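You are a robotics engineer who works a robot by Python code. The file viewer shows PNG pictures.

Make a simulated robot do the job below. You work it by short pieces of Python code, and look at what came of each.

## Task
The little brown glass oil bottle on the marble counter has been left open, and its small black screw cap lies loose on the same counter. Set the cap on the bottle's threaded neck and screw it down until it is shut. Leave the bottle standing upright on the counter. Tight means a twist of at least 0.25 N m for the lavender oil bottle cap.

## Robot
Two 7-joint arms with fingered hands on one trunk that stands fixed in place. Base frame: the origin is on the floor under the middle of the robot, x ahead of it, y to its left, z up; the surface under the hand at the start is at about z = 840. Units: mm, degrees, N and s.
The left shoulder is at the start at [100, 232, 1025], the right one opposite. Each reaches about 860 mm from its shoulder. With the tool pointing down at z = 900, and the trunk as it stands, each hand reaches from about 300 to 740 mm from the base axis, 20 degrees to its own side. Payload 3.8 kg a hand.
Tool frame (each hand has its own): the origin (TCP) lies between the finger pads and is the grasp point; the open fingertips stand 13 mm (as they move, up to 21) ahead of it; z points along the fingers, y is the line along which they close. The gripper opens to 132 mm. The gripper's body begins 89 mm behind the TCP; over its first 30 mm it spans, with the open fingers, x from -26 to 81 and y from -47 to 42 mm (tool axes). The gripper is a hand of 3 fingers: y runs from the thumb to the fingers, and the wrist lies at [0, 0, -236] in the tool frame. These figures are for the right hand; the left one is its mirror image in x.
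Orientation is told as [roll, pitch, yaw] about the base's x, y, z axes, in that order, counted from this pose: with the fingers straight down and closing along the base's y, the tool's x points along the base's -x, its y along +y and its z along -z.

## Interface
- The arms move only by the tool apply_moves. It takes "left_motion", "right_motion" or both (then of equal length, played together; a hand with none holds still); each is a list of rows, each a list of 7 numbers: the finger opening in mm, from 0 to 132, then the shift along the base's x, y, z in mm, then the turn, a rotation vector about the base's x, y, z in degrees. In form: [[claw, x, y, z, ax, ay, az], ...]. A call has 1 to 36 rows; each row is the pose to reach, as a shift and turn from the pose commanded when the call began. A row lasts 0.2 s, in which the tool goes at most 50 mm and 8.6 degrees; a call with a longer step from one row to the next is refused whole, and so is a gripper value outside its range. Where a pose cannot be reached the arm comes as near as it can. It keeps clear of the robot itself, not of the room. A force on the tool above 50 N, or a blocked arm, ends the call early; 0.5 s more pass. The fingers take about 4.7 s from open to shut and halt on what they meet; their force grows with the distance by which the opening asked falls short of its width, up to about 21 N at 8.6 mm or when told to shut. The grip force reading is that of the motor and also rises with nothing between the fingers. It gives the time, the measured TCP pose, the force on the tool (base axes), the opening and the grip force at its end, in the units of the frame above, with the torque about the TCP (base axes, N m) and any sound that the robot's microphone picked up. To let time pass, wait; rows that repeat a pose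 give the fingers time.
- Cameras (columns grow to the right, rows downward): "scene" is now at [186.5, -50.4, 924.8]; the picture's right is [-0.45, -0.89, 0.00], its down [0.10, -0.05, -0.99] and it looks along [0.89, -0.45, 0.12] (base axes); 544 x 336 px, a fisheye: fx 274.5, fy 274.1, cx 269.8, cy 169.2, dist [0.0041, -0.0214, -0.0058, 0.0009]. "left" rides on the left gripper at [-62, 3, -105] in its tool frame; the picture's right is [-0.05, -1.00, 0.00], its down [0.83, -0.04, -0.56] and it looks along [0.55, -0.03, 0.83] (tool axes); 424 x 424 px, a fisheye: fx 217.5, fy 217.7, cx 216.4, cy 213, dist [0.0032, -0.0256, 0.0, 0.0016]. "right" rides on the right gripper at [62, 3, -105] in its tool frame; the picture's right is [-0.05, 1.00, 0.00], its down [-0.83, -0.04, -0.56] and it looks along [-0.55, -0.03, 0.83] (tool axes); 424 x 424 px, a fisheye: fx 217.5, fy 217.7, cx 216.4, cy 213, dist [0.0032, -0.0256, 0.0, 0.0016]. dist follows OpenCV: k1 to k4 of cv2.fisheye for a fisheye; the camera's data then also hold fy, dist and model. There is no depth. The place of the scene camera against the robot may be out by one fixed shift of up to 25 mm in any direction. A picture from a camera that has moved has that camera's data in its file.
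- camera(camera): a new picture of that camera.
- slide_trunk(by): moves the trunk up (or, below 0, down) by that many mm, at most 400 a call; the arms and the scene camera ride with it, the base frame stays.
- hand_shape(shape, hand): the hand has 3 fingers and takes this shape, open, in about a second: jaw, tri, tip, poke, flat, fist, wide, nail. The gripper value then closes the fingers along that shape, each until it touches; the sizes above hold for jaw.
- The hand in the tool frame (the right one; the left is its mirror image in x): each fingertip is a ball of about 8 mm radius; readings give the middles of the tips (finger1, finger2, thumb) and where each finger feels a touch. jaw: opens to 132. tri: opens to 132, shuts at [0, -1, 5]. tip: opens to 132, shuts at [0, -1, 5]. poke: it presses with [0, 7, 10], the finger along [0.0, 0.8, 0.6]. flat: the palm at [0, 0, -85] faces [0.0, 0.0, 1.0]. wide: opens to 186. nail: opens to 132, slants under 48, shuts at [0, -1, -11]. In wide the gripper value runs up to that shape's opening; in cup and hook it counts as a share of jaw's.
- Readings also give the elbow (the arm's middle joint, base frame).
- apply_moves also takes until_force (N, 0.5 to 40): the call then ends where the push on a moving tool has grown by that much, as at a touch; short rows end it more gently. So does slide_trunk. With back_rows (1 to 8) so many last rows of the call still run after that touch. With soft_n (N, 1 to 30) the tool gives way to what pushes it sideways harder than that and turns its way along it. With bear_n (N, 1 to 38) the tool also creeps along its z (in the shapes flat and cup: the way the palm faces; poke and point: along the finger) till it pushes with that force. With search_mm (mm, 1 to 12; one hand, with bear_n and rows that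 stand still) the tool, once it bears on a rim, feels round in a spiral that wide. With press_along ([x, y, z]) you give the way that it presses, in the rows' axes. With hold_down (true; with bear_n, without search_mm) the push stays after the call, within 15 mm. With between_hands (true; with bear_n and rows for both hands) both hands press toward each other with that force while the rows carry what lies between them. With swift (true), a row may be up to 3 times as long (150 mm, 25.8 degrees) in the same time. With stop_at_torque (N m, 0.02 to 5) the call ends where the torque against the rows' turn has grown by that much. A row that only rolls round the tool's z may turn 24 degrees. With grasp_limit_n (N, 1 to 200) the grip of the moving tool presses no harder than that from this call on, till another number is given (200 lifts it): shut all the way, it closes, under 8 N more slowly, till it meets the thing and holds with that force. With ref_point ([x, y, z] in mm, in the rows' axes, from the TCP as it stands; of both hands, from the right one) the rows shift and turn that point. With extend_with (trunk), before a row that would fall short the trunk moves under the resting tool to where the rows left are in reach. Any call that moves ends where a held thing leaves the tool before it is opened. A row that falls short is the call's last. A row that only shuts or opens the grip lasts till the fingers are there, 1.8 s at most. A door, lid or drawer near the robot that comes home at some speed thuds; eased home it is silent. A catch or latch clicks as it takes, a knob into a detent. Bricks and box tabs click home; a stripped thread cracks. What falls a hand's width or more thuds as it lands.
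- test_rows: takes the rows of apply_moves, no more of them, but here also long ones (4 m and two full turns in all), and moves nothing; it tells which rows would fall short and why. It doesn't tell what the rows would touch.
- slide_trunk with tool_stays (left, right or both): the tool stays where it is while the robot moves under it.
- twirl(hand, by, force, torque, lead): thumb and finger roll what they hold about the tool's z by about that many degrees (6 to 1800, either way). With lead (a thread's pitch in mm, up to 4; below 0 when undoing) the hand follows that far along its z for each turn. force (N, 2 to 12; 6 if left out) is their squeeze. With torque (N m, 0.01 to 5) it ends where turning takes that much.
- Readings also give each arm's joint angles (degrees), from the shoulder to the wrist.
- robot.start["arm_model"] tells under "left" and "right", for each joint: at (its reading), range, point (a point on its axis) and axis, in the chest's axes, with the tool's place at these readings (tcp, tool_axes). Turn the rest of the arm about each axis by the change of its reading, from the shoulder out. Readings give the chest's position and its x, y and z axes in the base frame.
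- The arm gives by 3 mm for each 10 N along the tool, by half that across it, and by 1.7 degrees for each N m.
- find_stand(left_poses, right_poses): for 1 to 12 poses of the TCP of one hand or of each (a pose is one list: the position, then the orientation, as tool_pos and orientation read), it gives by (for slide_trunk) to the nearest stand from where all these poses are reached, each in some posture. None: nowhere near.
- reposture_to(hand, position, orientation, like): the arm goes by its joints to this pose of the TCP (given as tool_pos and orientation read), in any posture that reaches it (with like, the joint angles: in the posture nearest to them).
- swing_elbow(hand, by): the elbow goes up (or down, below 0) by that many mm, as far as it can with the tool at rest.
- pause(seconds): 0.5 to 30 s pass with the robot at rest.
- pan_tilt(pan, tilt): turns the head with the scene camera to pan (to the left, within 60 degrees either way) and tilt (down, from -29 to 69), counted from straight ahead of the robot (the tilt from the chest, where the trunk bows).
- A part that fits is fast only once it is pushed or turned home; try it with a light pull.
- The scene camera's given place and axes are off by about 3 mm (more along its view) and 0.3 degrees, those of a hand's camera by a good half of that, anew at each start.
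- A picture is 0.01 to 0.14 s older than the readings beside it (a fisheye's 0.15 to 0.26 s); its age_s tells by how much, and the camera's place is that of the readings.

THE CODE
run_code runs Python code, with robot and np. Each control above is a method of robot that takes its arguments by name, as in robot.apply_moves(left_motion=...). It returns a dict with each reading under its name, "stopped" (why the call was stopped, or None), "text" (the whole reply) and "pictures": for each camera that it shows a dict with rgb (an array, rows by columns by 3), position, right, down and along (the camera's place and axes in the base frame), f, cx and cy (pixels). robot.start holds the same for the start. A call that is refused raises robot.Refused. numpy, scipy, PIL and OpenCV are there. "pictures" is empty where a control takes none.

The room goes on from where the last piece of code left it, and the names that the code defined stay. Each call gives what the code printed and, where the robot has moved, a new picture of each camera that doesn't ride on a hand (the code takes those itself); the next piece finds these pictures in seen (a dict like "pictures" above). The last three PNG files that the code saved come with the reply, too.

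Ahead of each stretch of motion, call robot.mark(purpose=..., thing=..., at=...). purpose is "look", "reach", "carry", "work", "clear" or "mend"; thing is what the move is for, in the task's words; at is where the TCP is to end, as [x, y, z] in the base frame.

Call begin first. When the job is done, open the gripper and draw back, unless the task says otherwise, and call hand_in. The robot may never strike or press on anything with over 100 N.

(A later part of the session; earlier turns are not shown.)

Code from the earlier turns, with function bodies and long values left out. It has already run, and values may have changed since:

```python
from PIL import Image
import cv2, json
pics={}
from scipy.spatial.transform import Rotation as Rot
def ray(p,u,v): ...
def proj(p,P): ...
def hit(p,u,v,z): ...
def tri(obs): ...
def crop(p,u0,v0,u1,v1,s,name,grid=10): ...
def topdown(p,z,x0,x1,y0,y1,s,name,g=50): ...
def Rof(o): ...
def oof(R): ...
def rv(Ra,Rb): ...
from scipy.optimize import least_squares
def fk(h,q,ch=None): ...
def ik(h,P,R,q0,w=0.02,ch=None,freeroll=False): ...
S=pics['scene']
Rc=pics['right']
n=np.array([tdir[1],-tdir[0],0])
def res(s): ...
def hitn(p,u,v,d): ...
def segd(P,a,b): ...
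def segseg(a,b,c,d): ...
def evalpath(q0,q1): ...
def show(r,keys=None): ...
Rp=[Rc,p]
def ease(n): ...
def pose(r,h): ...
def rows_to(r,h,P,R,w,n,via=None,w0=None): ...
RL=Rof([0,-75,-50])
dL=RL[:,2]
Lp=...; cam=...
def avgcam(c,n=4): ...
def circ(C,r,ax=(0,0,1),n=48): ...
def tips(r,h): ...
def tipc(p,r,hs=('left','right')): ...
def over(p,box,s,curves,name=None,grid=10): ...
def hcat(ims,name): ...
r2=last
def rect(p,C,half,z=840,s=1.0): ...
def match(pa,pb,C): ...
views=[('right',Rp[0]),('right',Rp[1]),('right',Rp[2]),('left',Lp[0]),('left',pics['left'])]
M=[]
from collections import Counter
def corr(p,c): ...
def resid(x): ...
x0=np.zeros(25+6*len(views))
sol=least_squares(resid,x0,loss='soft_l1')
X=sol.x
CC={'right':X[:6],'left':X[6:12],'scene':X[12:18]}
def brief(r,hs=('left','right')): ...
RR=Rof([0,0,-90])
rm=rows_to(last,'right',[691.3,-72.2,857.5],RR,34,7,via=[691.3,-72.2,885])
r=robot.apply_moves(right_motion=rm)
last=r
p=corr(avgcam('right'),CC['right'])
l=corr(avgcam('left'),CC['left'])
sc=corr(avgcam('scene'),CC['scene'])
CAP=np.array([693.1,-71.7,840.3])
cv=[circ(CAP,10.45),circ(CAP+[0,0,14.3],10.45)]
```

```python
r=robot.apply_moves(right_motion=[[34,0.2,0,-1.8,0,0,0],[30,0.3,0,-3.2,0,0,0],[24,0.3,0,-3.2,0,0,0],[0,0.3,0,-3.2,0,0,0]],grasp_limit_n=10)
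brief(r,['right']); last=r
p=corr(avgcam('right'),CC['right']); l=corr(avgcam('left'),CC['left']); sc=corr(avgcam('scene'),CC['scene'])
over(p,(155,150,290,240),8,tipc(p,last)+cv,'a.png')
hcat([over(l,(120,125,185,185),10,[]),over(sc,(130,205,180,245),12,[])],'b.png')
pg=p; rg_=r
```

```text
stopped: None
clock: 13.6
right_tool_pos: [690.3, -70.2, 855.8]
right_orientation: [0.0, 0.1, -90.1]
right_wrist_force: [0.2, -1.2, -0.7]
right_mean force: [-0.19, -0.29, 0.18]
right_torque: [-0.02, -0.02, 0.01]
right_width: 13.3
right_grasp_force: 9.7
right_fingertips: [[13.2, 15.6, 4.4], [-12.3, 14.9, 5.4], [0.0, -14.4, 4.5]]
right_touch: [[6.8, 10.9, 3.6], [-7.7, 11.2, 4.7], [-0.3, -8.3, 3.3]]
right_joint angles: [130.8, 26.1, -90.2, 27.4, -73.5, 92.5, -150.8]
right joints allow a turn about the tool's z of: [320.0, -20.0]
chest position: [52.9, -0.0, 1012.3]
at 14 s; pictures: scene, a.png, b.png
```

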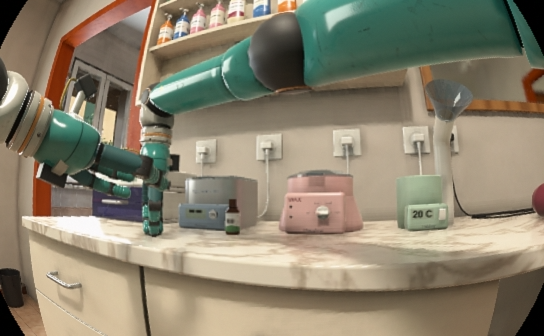

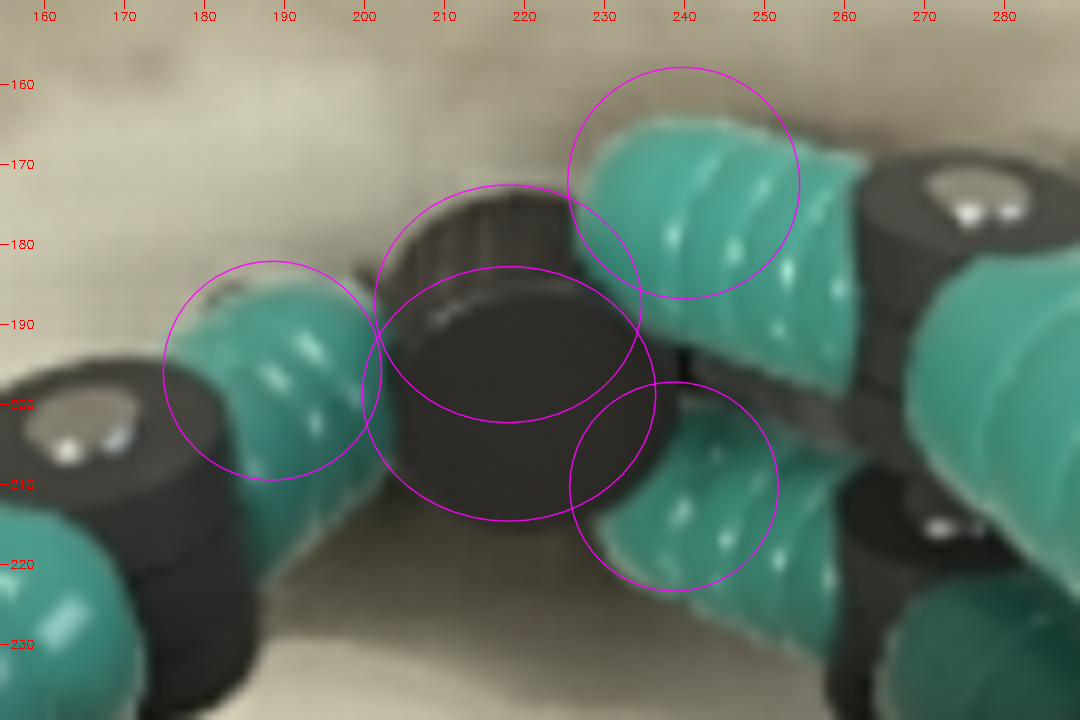

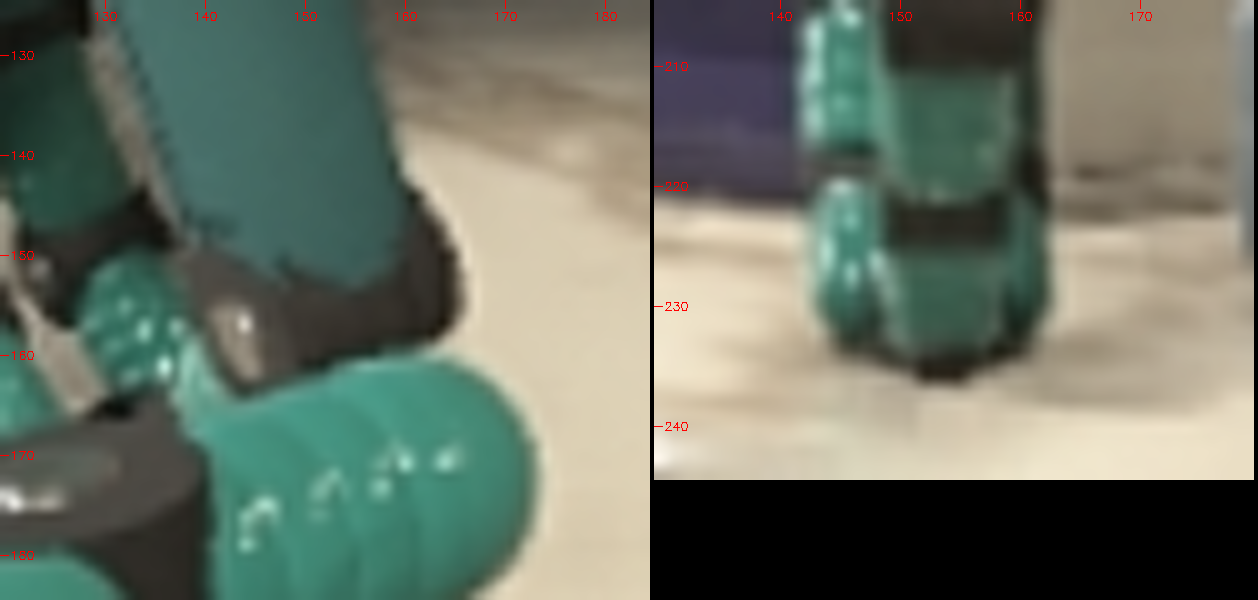

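```python
BX=np.array([694.1,-224.3]); 
Lg=np.array([*BX,864])-4*dL
rm=rows_to(last,'right',[BX[0]-2.7,BX[1]+1.0,941],RR,0,12,via=[690,-75,950]); rm=rm+[rm[-1]]*4
lm=[[54,0,0,0,0,0,0]]*4+rows_to(last,'left',Lg-42*dL,RL,54,12)
t=robot.test_rows(left_motion=lm,right_motion=rm); print(t['text'])
# also check the later poses
pl,_=pose(last,'left'); pr,_=pose(last,'right')
ex_l=[[28,*(Lg-pl),*lm[-1][4:]]]*8
ex_r=[rm[-1]]+[[0,BX[0]-pr[0],BX[1]-pr[1],912-pr[2],0,0,-a] for a in (0,60,120,179,240,280,320)]
print(robot.test_rows(left_motion=lm+ex_l,right_motion=rm+ex_r)['text'])
if 'every row' in t['text']:
    robot.mark(purpose='carry',thing='small black screw cap',at=[691,-224,918])
    r=robot.apply_moves(left_motion=lm,right_motion=rm); brief(r); last=r
    def three():
        return [corr(avgcam(c),CC[c]) for c in('right','left','scene')]
    p,l,sc=three()
    crop(p,0,0,424,424,3,'a.png',50); crop(l,0,0,424,424,3,'b.png',50)
```

```text
every row is in reach
left fingertips at the last pose, as now bent (base frame): [[697.0, -175.0, 887.0], [693.0, -170.0, 863.0], [641.0, -218.0, 875.0]]
right fingertips at the last pose, as now bent (base frame): [[707.0, -211.0, 935.0], [707.0, -235.0, 935.0], [678.0, -223.0, 936.0]]
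every row is in reach
left fingertips at the last pose, as now bent (base frame): [[723.0, -206.0, 876.0], [719.0, -201.0, 853.0], [667.0, -249.0, 864.0]]
right fingertips at the last pose, as now bent (base frame): [[698.0, -205.0, 906.0], [714.0, -224.0, 906.0], [684.0, -233.0, 907.0]]
stopped: None
clock: 17.2
left_tool_pos: [665.1, -191.6, 876.0]
left_orientation: [-0.1, -75.1, -50.0]
left_wrist_force: [-0.7, 0.0, 0.2]
left_torque: [0.02, -0.03, 0.03]
left_width: 53.2
left_grasp_force: 0.1
left_fingertips: [[-11.7, 34.9, 5.0], [12.6, 34.7, 4.6], [-0.3, -35.4, 4.5]]
left_joint angles: [103.2, 31.7, -66.9, 85.7, -158.8, 29.7, -33.3]
right_tool_pos: [691.8, -223.2, 940.6]
right_orientation: [0.0, 0.1, -90.1]
right_wrist_force: [0.3, -0.3, -0.6]
right_torque: [-0.02, -0.02, 0.02]
right_width: 13.3
right_grasp_force: 10.5
right_fingertips: [[11.0, 15.3, 4.6], [-12.3, 14.9, 5.4], [0.0, -14.4, 4.5]]
right_touch: [[6.9, 10.2, 3.5], [-7.4, 10.3, 5.4], [0.2, -8.0, 3.1]]
right_joint angles: [134.9, 44.3, -89.4, 32.8, -74.5, 100.4, -162.0]
left joints allow a turn about the tool's z of: [150.0, -300.0]
right joints allow a turn about the tool's z of: [340.0, -10.0]
chest position: [52.8, -0.0, 1012.6]
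at 17 s; pictures: scene, a.png, b.png
```

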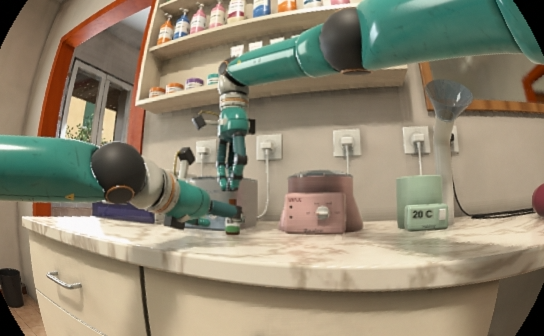

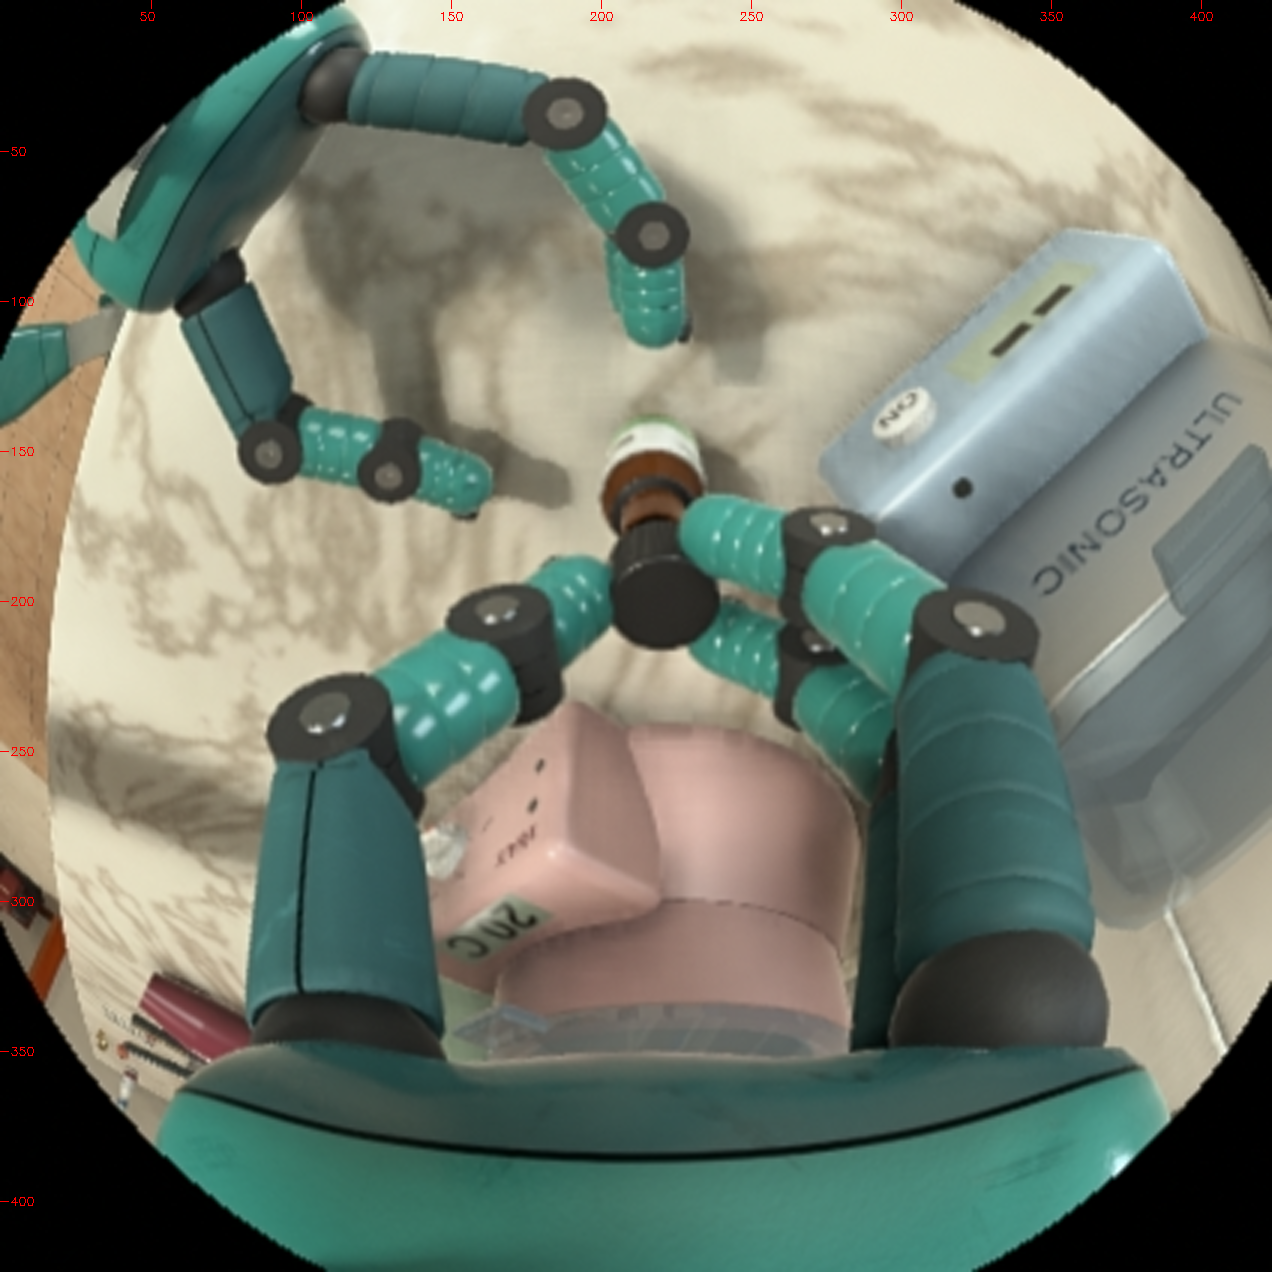

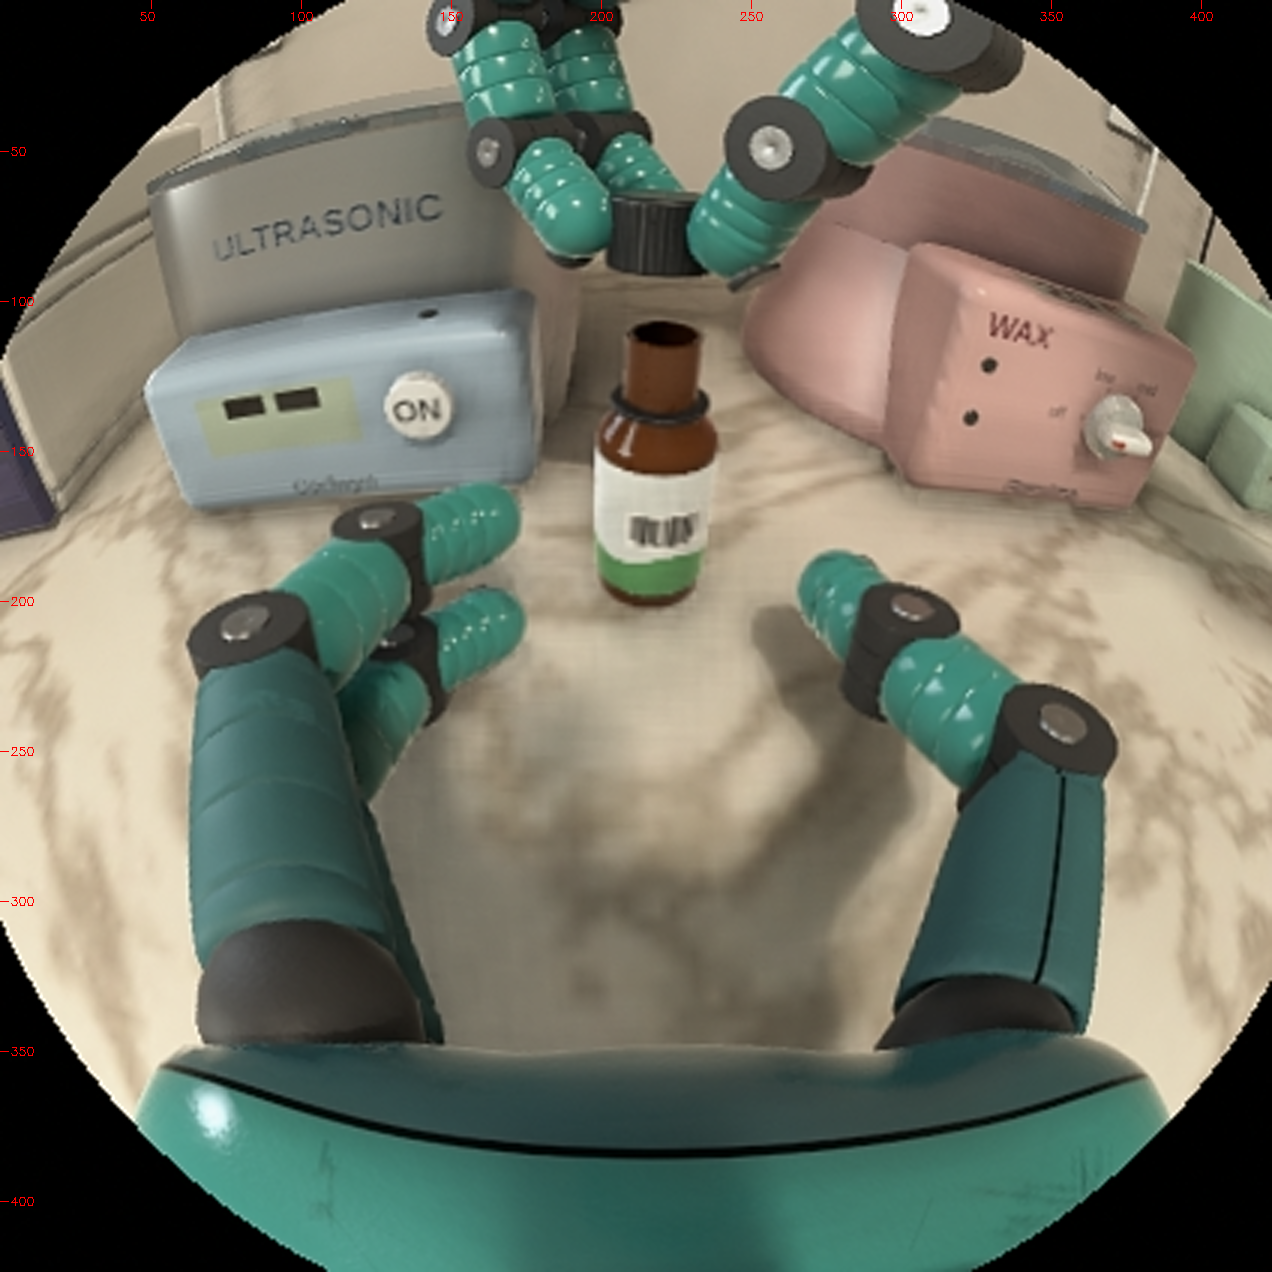

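```python
def botc(xy,z=840.3,ax=np.array([0,0,1.])):
    b=np.array([*xy,z]); return [circ(b+ax*h,r,ax) for h,r in((1,13.7),(43,14.3),(54.5,10.2),(70,7.35))]
def capc(r,off=(-0.3,2.7,1.2)):
    P,R=pose(r,'right'); return [circ(P+R@(np.array(off)+[0,0,h]),10.45,R[:,2]) for h in(0,14.3)]
cv=botc(BX)+capc(last)
hcat([over(l,(185,55,255,210),7,cv),over(p,(190,130,250,225),10,cv)],'a.png')
over(sc,(130,160,270,245),9,cv+tipc(sc,last),'b.png')
pre=(p,l,sc,last)
```

```text
at 17 s; pictures: a.png, b.png
```

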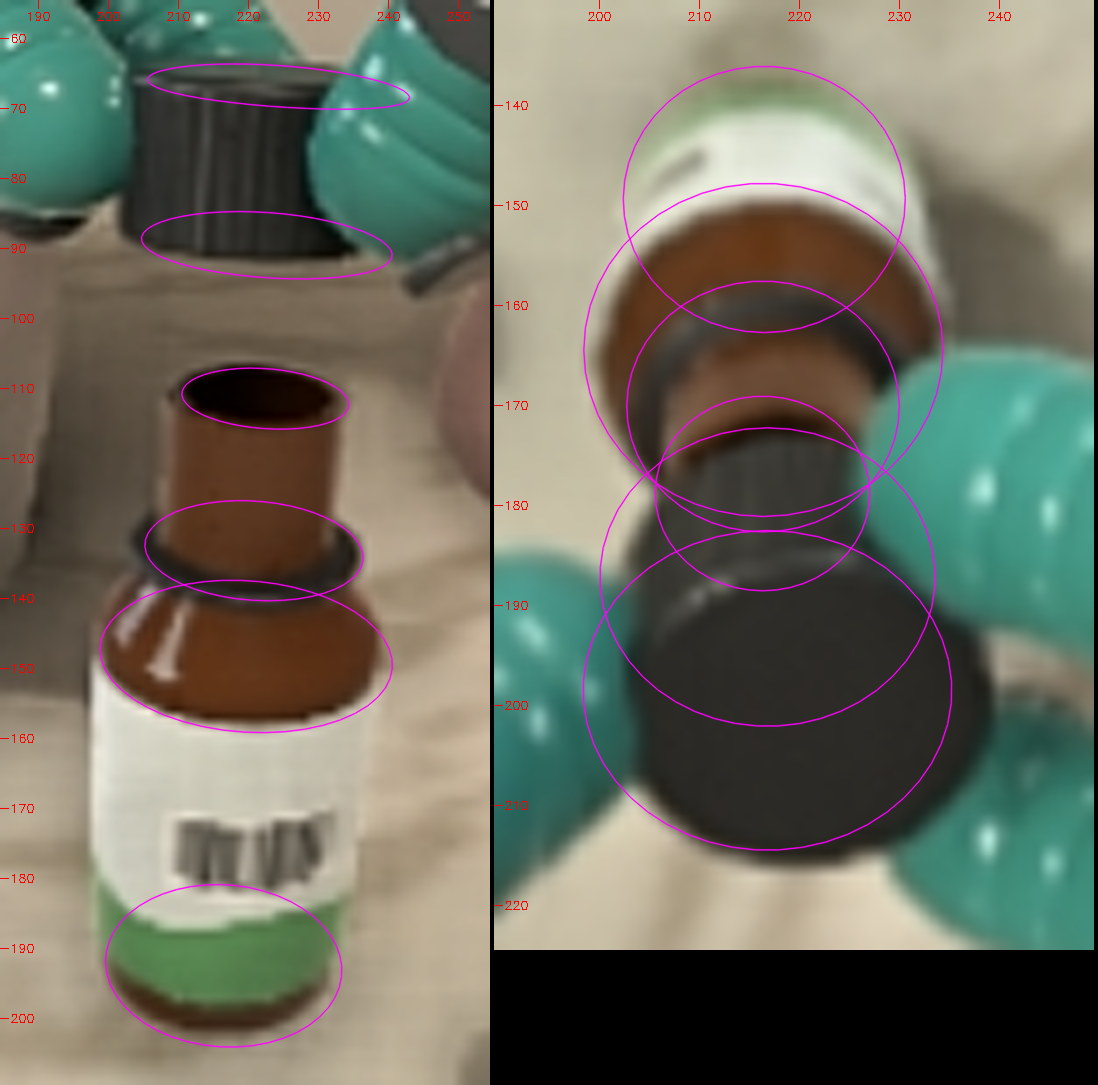

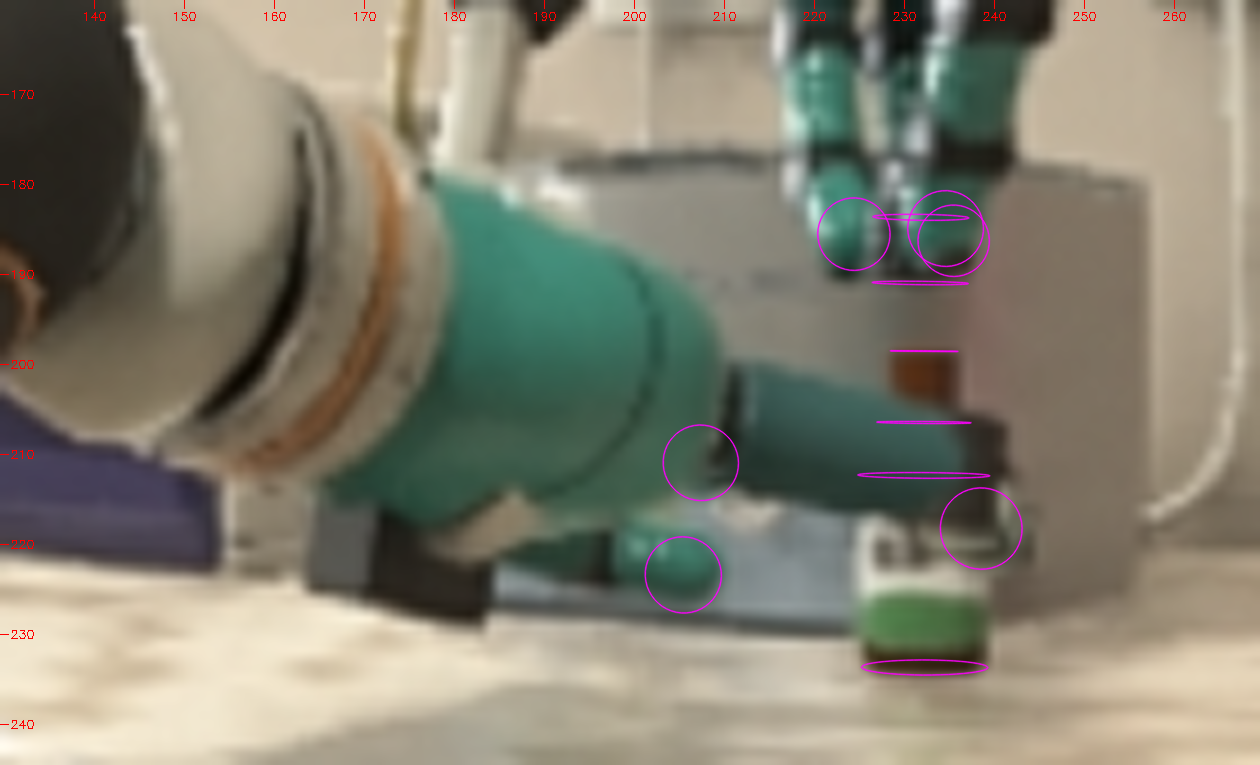

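```python
BX=np.array([695.6,-224.7])
robot.mark(purpose='reach',thing='little brown glass oil bottle',at=[693.5,-221.4,865])
lm=rows_to(last,'left',[693.5,-221.4,865],RL,40,6)
r=robot.apply_moves(left_motion=lm); brief(r); last=r
p,l,sc=three()
cv=botc(BX)
hcat([over(l,(150,55,290,245),5,cv+tipc(l,last,['left'])),over(p,(160,105,270,225),7,cv+tipc(p,last,['left']))],'a.png')
over(sc,(150,160,270,245),9,[],'b.png')
P,R=pose(last,'left'); print((np.array([*BX,864])-P)@R)
```

```text
stopped: None
clock: 18.7
left_tool_pos: [694.5, -221.5, 865.2]
left_orientation: [0.0, -75.1, -50.1]
left_wrist_force: [0.3, 0.0, -0.3]
left_torque: [-0.02, 0.02, -0.01]
left_width: 39.1
left_grasp_force: 0.1
left_fingertips: [[-12.0, 28.5, 5.5], [12.4, 27.6, 4.6], [0.0, -28.5, 4.2]]
left_joint angles: [106.0, 25.0, -68.9, 72.1, -156.4, 23.3, -35.6]
right_tool_pos: [691.8, -223.2, 940.5]
right_orientation: [0.0, 0.1, -90.1]
right_wrist_force: [-0.4, -0.6, 0.4]
right_torque: [0.0, -0.03, -0.01]
right_width: 13.3
right_grasp_force: 10.3
right_fingertips: [[11.0, 15.3, 4.6], [-12.3, 14.9, 5.4], [0.0, -14.4, 4.5]]
right_touch: [[6.9, 10.2, 4.2], [-8.3, 11.1, 4.9], [0.6, -7.8, 3.5]]
right_joint angles: [134.9, 44.3, -89.4, 32.8, -74.5, 100.4, -162.0]
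left joints allow a turn about the tool's z of: [150.0, -300.0]
chest position: [52.9, -0.0, 1012.6]
[ 0.35 -1.21  3.36]
at 19 s; pictures: scene, a.png, b.png
```

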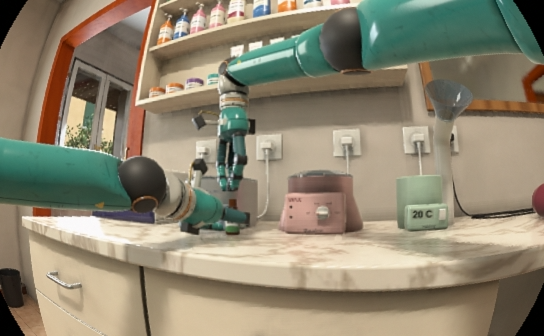

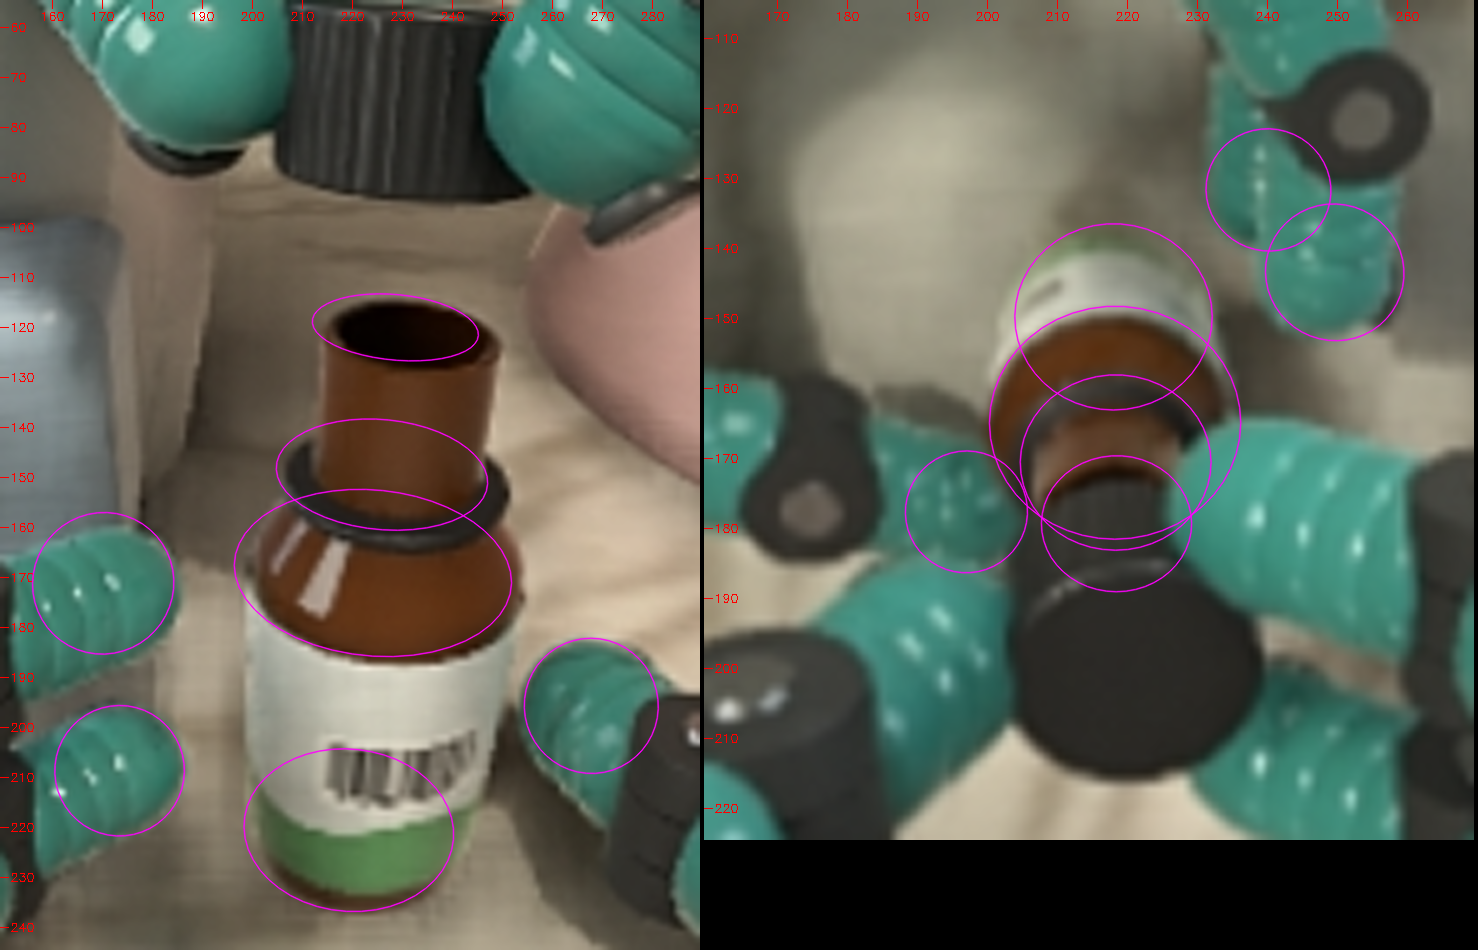

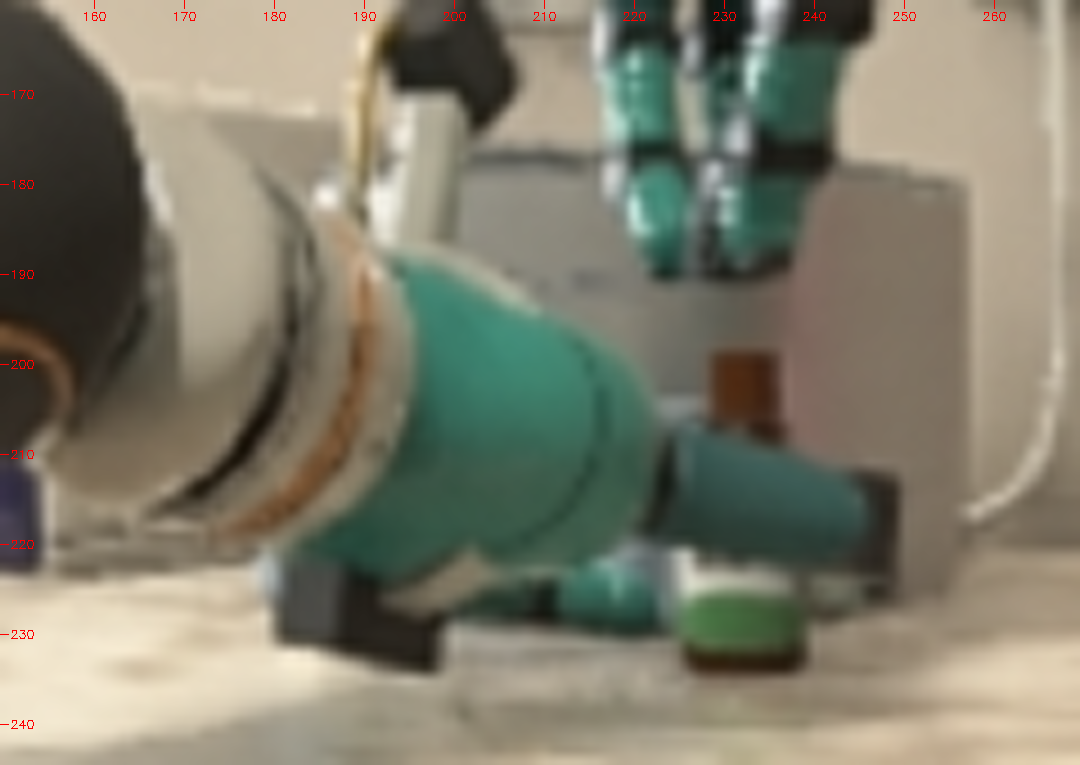

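```python
sh=-2.4*RL[:,1]
lm=[[39,*(sh*.5),0,0,0],[36,*sh,0,0,0],[32,*sh,0,0,0],[0,*sh,0,0,0]]
r=robot.apply_moves(left_motion=[[float(x) for x in q] for q in lm],grasp_limit_n=200); brief(r); last=r
p,l,sc=three()
BX=np.array([694.6,-225.5]); cv=botc(BX)
hcat([over(l,(150,35,290,245),5,cv+tipc(l,last,['left'])),over(p,(160,105,270,225),7,cv+tipc(p,last,['left']))],'a.png')
over(sc,(205,170,260,240),14,[],'b.png')
```

```text
stopped: None
clock: 20.7
left_tool_pos: [692.1, -222.2, 864.5]
left_orientation: [-0.2, -75.2, -50.0]
left_wrist_force: [0.1, 0.5, -0.5]
left_mean force: [-0.16, 0.06, 0.17]
left_torque: [-0.03, -0.01, 0.0]
left_width: 26.0
left_grasp_force: 21.4
left_fingertips: [[-12.0, 18.9, 4.5], [12.4, 20.0, 4.9], [0.1, -18.9, 3.2]]
left_touch: [[-11.0, 14.0, 2.8], [11.4, 15.1, 3.5], [0.3, -12.8, 2.7]]
left_joint angles: [105.8, 24.8, -68.6, 72.7, -156.9, 24.0, -35.5]
right_tool_pos: [691.8, -223.2, 940.5]
right_orientation: [0.0, 0.1, -90.1]
right_wrist_force: [0.1, 0.0, 0.5]
right_mean force: [0.16, -0.09, -0.12]
right_torque: [0.0, -0.01, -0.02]
right_width: 13.0
right_grasp_force: 10.3
right_fingertips: [[12.4, 14.2, 4.8], [-12.3, 14.9, 5.4], [0.0, -14.4, 4.5]]
right_touch: [[7.0, 10.6, 4.1], [-8.1, 11.2, 5.0], [0.1, -8.2, 2.9]]
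right_joint angles: [134.9, 44.4, -89.4, 32.8, -74.5, 100.4, -162.0]
left joints allow a turn about the tool's z of: [150.0, -300.0]
chest position: [52.9, -0.0, 1012.6]
at 21 s; pictures: scene, a.png, b.png
```

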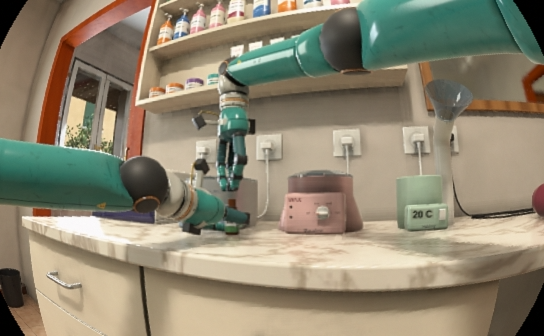

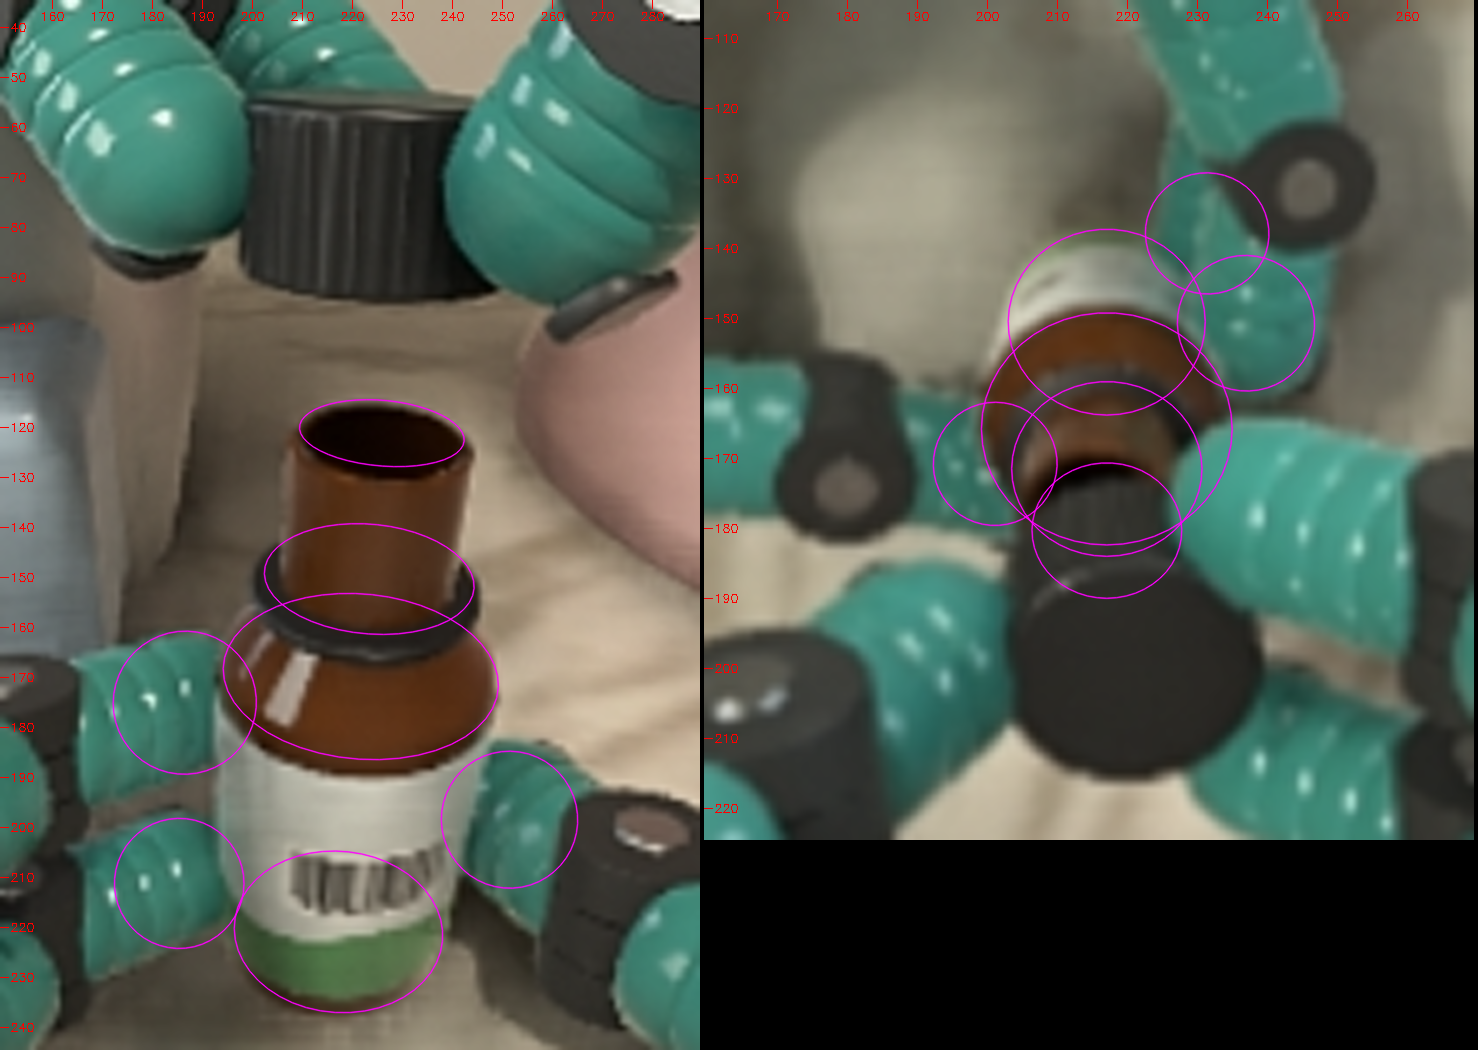

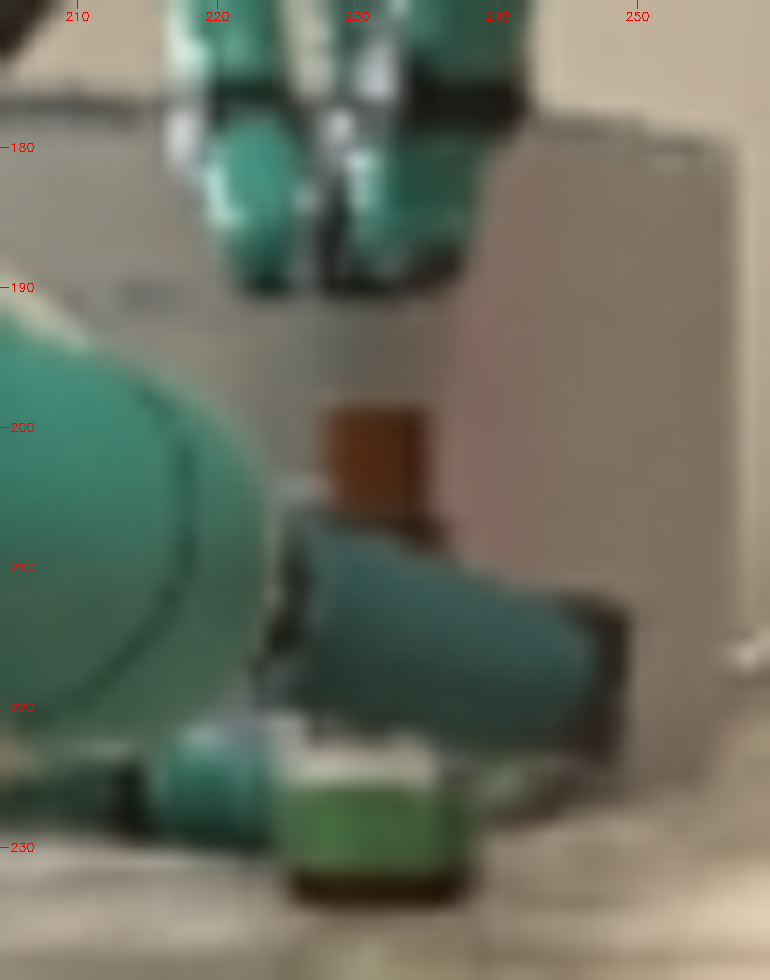

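```python
crop(l,190,45,260,175,10,'a.png',5); crop(p,195,135,245,220,14,'b.png',5)
```

```text
at 21 s; pictures: a.png, b.png
```

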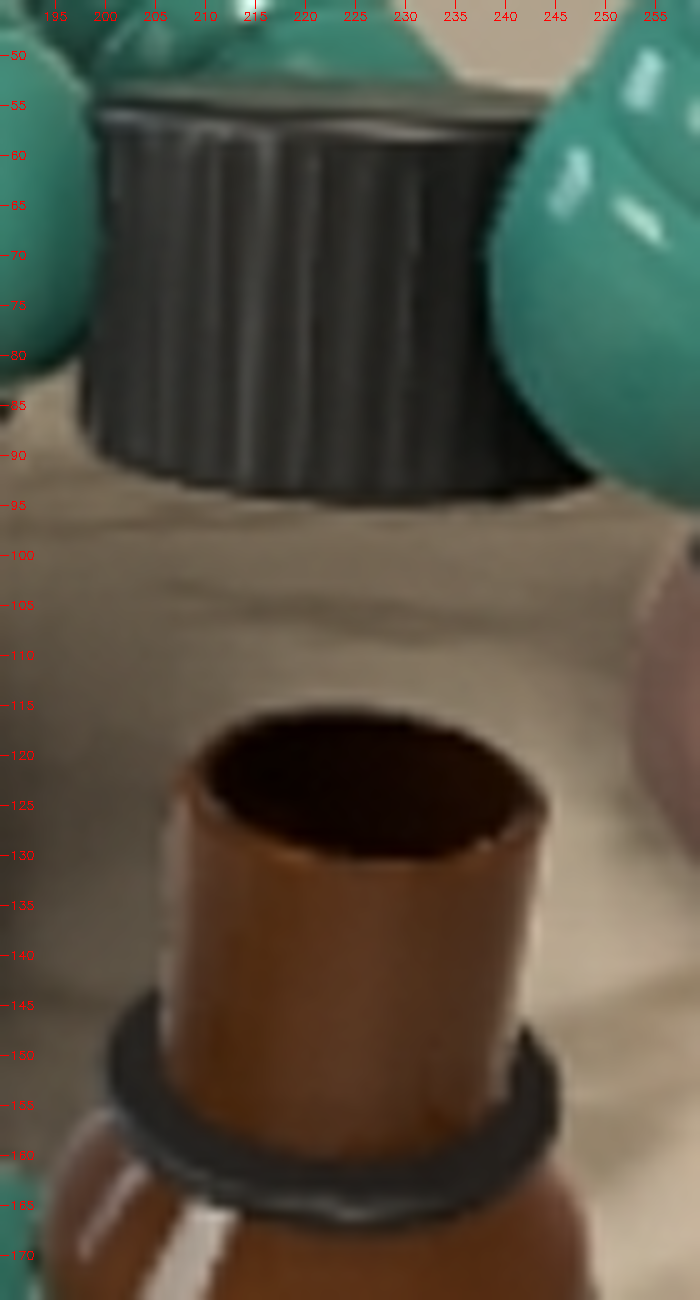

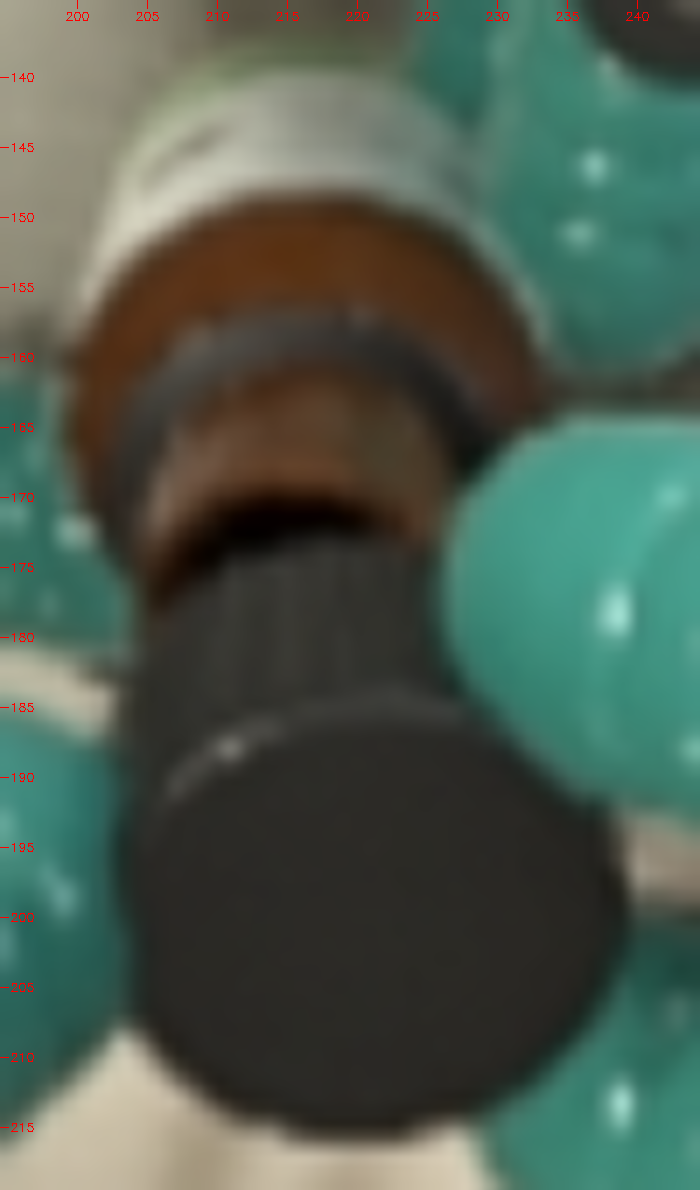

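```python
def cdist(p,C,r,ax,pts):
    uv=proj(p,circ(C,r,ax,241)); out=[]
    for q in pts:
        a=uv[:-1]; b=uv[1:]; t=np.clip(((q-a)*(b-a)).sum(1)/((b-a)**2).sum(1),0,1); d=q-a-t[:,None]*(b-a)
        i=np.argmin((d**2).sum(1)); e=b[i]-a[i]
        out.append(np.linalg.norm(d[i])*np.sign(e[0]*d[i][1]-e[1]*d[i][0]))
    return out
def model(x):
    ca=np.array([x[3],x[4],1]); ba=np.array([x[9],x[10],1]); c=x[:3]; b=x[6:9]
    return dict(cb=(c,x[5],ca),ct=(c+ca*(x[15]-.7),x[5]-.1,ca),cf=(c+ca*x[15],x[5]-.8,ca),no=(b,x[11],ba),ni=(b,x[11]-.9,ba),nc=(b-ba*x[16],x[11],ba),co=(b-ba*(x[16]+.7),x[17],ba),lt=(b-ba*x[18],x[19],ba))
A=np.array
EL=dict(cb=[(197.2,86),(200,90.4),(205,92.3),(215,94.2),(227,95),(240,94.4),(248,92.9)],cf=[(210,52.6),(225,52.5),(240,53.4)],
 no=[(206.7,122.5),(210,118.2),(215,116.1),(224,115.1),(235,117.2),(241,120.6),(244.3,125.3),(238,130.2),(227,131),(215,129.2)],
 nc=[(205.4,150),(212,157.7),(224,160.6),(235,158.8),(240.2,153)],co=[(200.2,151),(245.4,154),(224,166.5)],lt=[(224,189.6),(200,182),(240,186)])
ER=dict(ct=[(239.4,198),(237,206.5),(231,213),(220,216),(210,213.7),(204,207.5),(202.5,198)],cb=[(219,172.5),(210,174.8),(205,179.5),(202.7,185)],
 ni=[(215.5,169.8),(209,172),(205.5,177),(222,171.8)],nc=[(216,160.7),(226.7,169),(205,169),(209,163.2),(223,163)],co=[(216,156.4),(202,170),(205,162),(228,162)],lt=[(216,148.3),(199.3,162),(204,152.8),(228,152),(233.3,160)])
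def shifted(p,s):
    q=dict(p); q['position']=p['position']+s; return q
def rs(x):
    m=model(x); out=[]
    for k,v in EL.items(): out+=cdist(shifted(l,-x[12:15]/2),*m[k],A(v))
    for k,v in ER.items(): out+=cdist(shifted(p,x[12:15]/2),*m[k],A(v))
    return np.r_[A(out)/.4,x[12:15]/1.5,x[3:5]/.03,x[9:11]/.02,(x[19]-14.3)/.3]
x0=A([695.5,-224,926,0,0,10.45,694,-224,910,0,0,8,0,0,0,14.3,15,10.4,27,14.3])
s=least_squares(rs,x0,loss='soft_l1'); x=s.x
print('cap',x[:3],np.degrees(x[3:5]),x[5],x[15]); print('neck',x[6:9],np.degrees(x[9:11]),x[11],x[16:]); print(x[12:15],np.sqrt(np.mean(s.fun**2)))
print('neck-cap',x[6:9]-x[:3])
P,R=pose(last,'right'); print('cap bottom in tool',(x[:3]-x[12:15]/2-P)@R)
cv=[circ(*v) for v in model(x).values()]
hcat([over(shifted(l,-x[12:15]/2),(185,45,260,195),7,cv),over(shifted(p,x[12:15]/2),(195,135,245,220),12,cv)],'a.png')
fit0=x.copy(); r_fit0=last
```

```text
cap [ 696.07 -223.65  925.71] [ 1.72 -1.17] 10.841687691583562 14.897222884570718
neck [ 693.74 -224.51  909.82] [-0.62  0.09] 8.216883424083793 [15.17 11.   27.4  14.18]
[-0.3   0.77  0.46] 0.6924261927489542
neck-cap [ -2.33  -0.87 -15.89]
cap bottom in tool [-0.85  4.42 15.02]
at 21 s; pictures: a.png
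```

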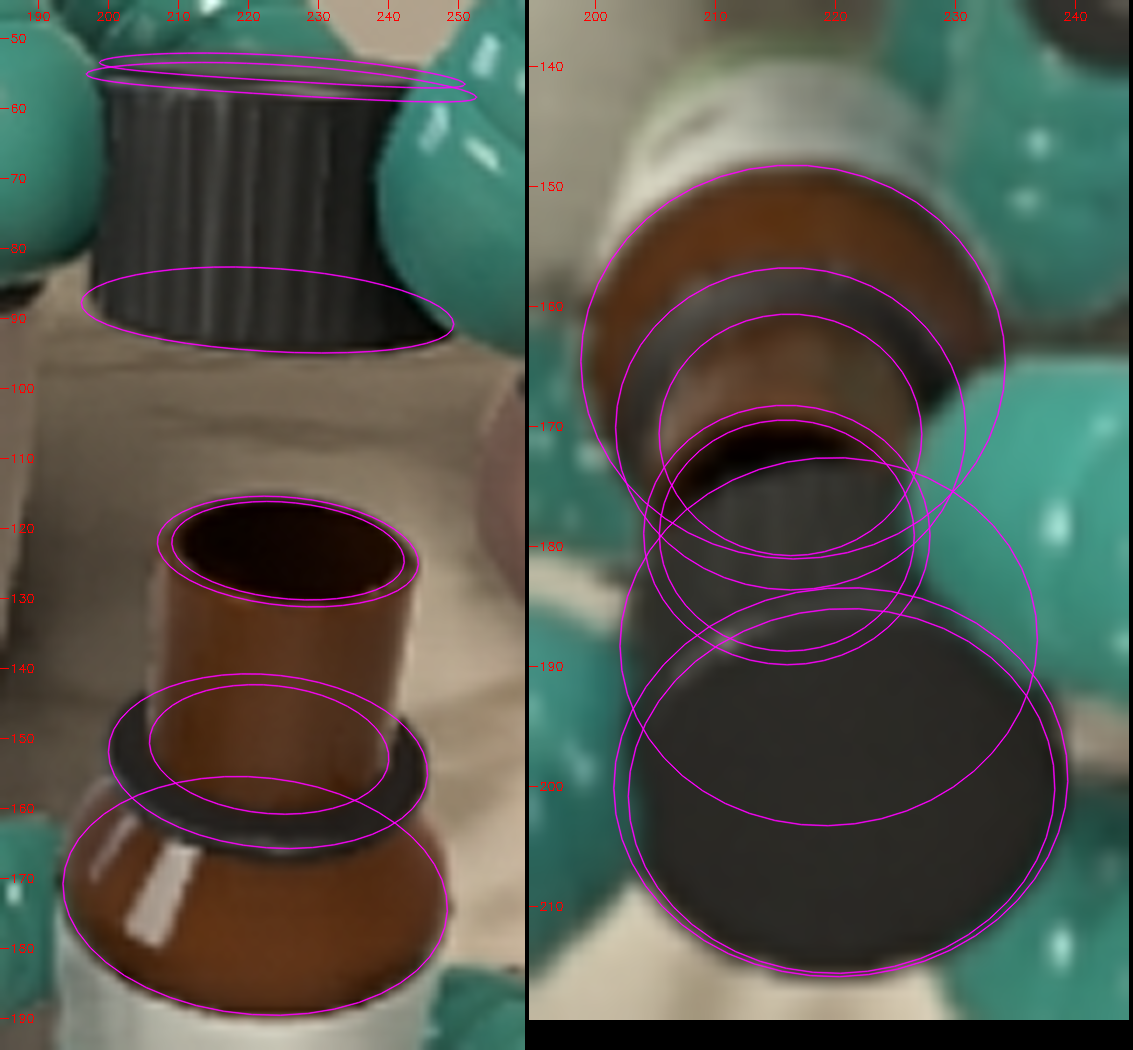

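```python
robot.mark(purpose='carry',thing='small black screw cap',at=[689.5,-224.1,914])
d=A([-2.4,-0.8,-13.6])
r=robot.apply_moves(right_motion=[[0,*map(float,d*a),0,0,0] for a in ease(4)]); brief(r); last=r
p,l,sc=three()
def pred(r):
    x=fit0.copy(); x[:3]+=pose(r,'right')[0]-pose(r_fit0,'right')[0]; return x
x=pred(last); print(x[6:9]-x[:3])
m=model(x); cv=[circ(*m[k]) for k in('cb','ct','no','co','lt')]
hcat([over(shifted(l,-x[12:15]/2),(185,75,260,195),8,cv,grid=5),over(shifted(p,x[12:15]/2),(195,135,245,220),12,cv,grid=5)],'a.png')
hcat([crop(l,185,75,260,195,8,None,5),crop(sc,210,180,255,225,14,None,5)],'b.png')
```

```text
stopped: None
clock: 21.8
left_tool_pos: [692.1, -222.2, 864.5]
left_orientation: [-0.2, -75.2, -50.0]
left_wrist_force: [0.1, 0.2, 0.1]
left_torque: [0.02, -0.03, 0.05]
left_width: 26.1
left_grasp_force: 21.1
left_fingertips: [[-12.0, 18.9, 4.5], [12.4, 20.0, 4.9], [0.1, -18.9, 3.2]]
left_touch: [[-9.6, 14.1, 2.7], [11.9, 15.4, 3.2], [-0.1, -13.0, 3.2]]
left_joint angles: [105.8, 24.8, -68.6, 72.7, -156.9, 24.0, -35.5]
right_tool_pos: [690.5, -224.3, 926.1]
right_orientation: [0.0, 0.1, -90.1]
right_wrist_force: [-0.3, 0.0, -0.4]
right_torque: [-0.03, 0.0, 0.03]
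right_width: 13.0
right_grasp_force: 9.2
right_fingertips: [[12.4, 14.2, 4.8], [-12.3, 14.9, 5.4], [0.0, -14.4, 4.5]]
right_touch: [[6.7, 11.1, 4.1], [-7.7, 10.7, 4.9], [-0.2, -7.3, 3.0]]
right_joint angles: [133.7, 46.6, -89.2, 37.6, -74.4, 98.6, -159.7]
right joints allow a turn about the tool's z of: [340.0, -10.0]
chest position: [52.9, -0.1, 1012.6]
[-1.03  0.23 -1.49]
at 22 s; pictures: scene, a.png, b.png
```

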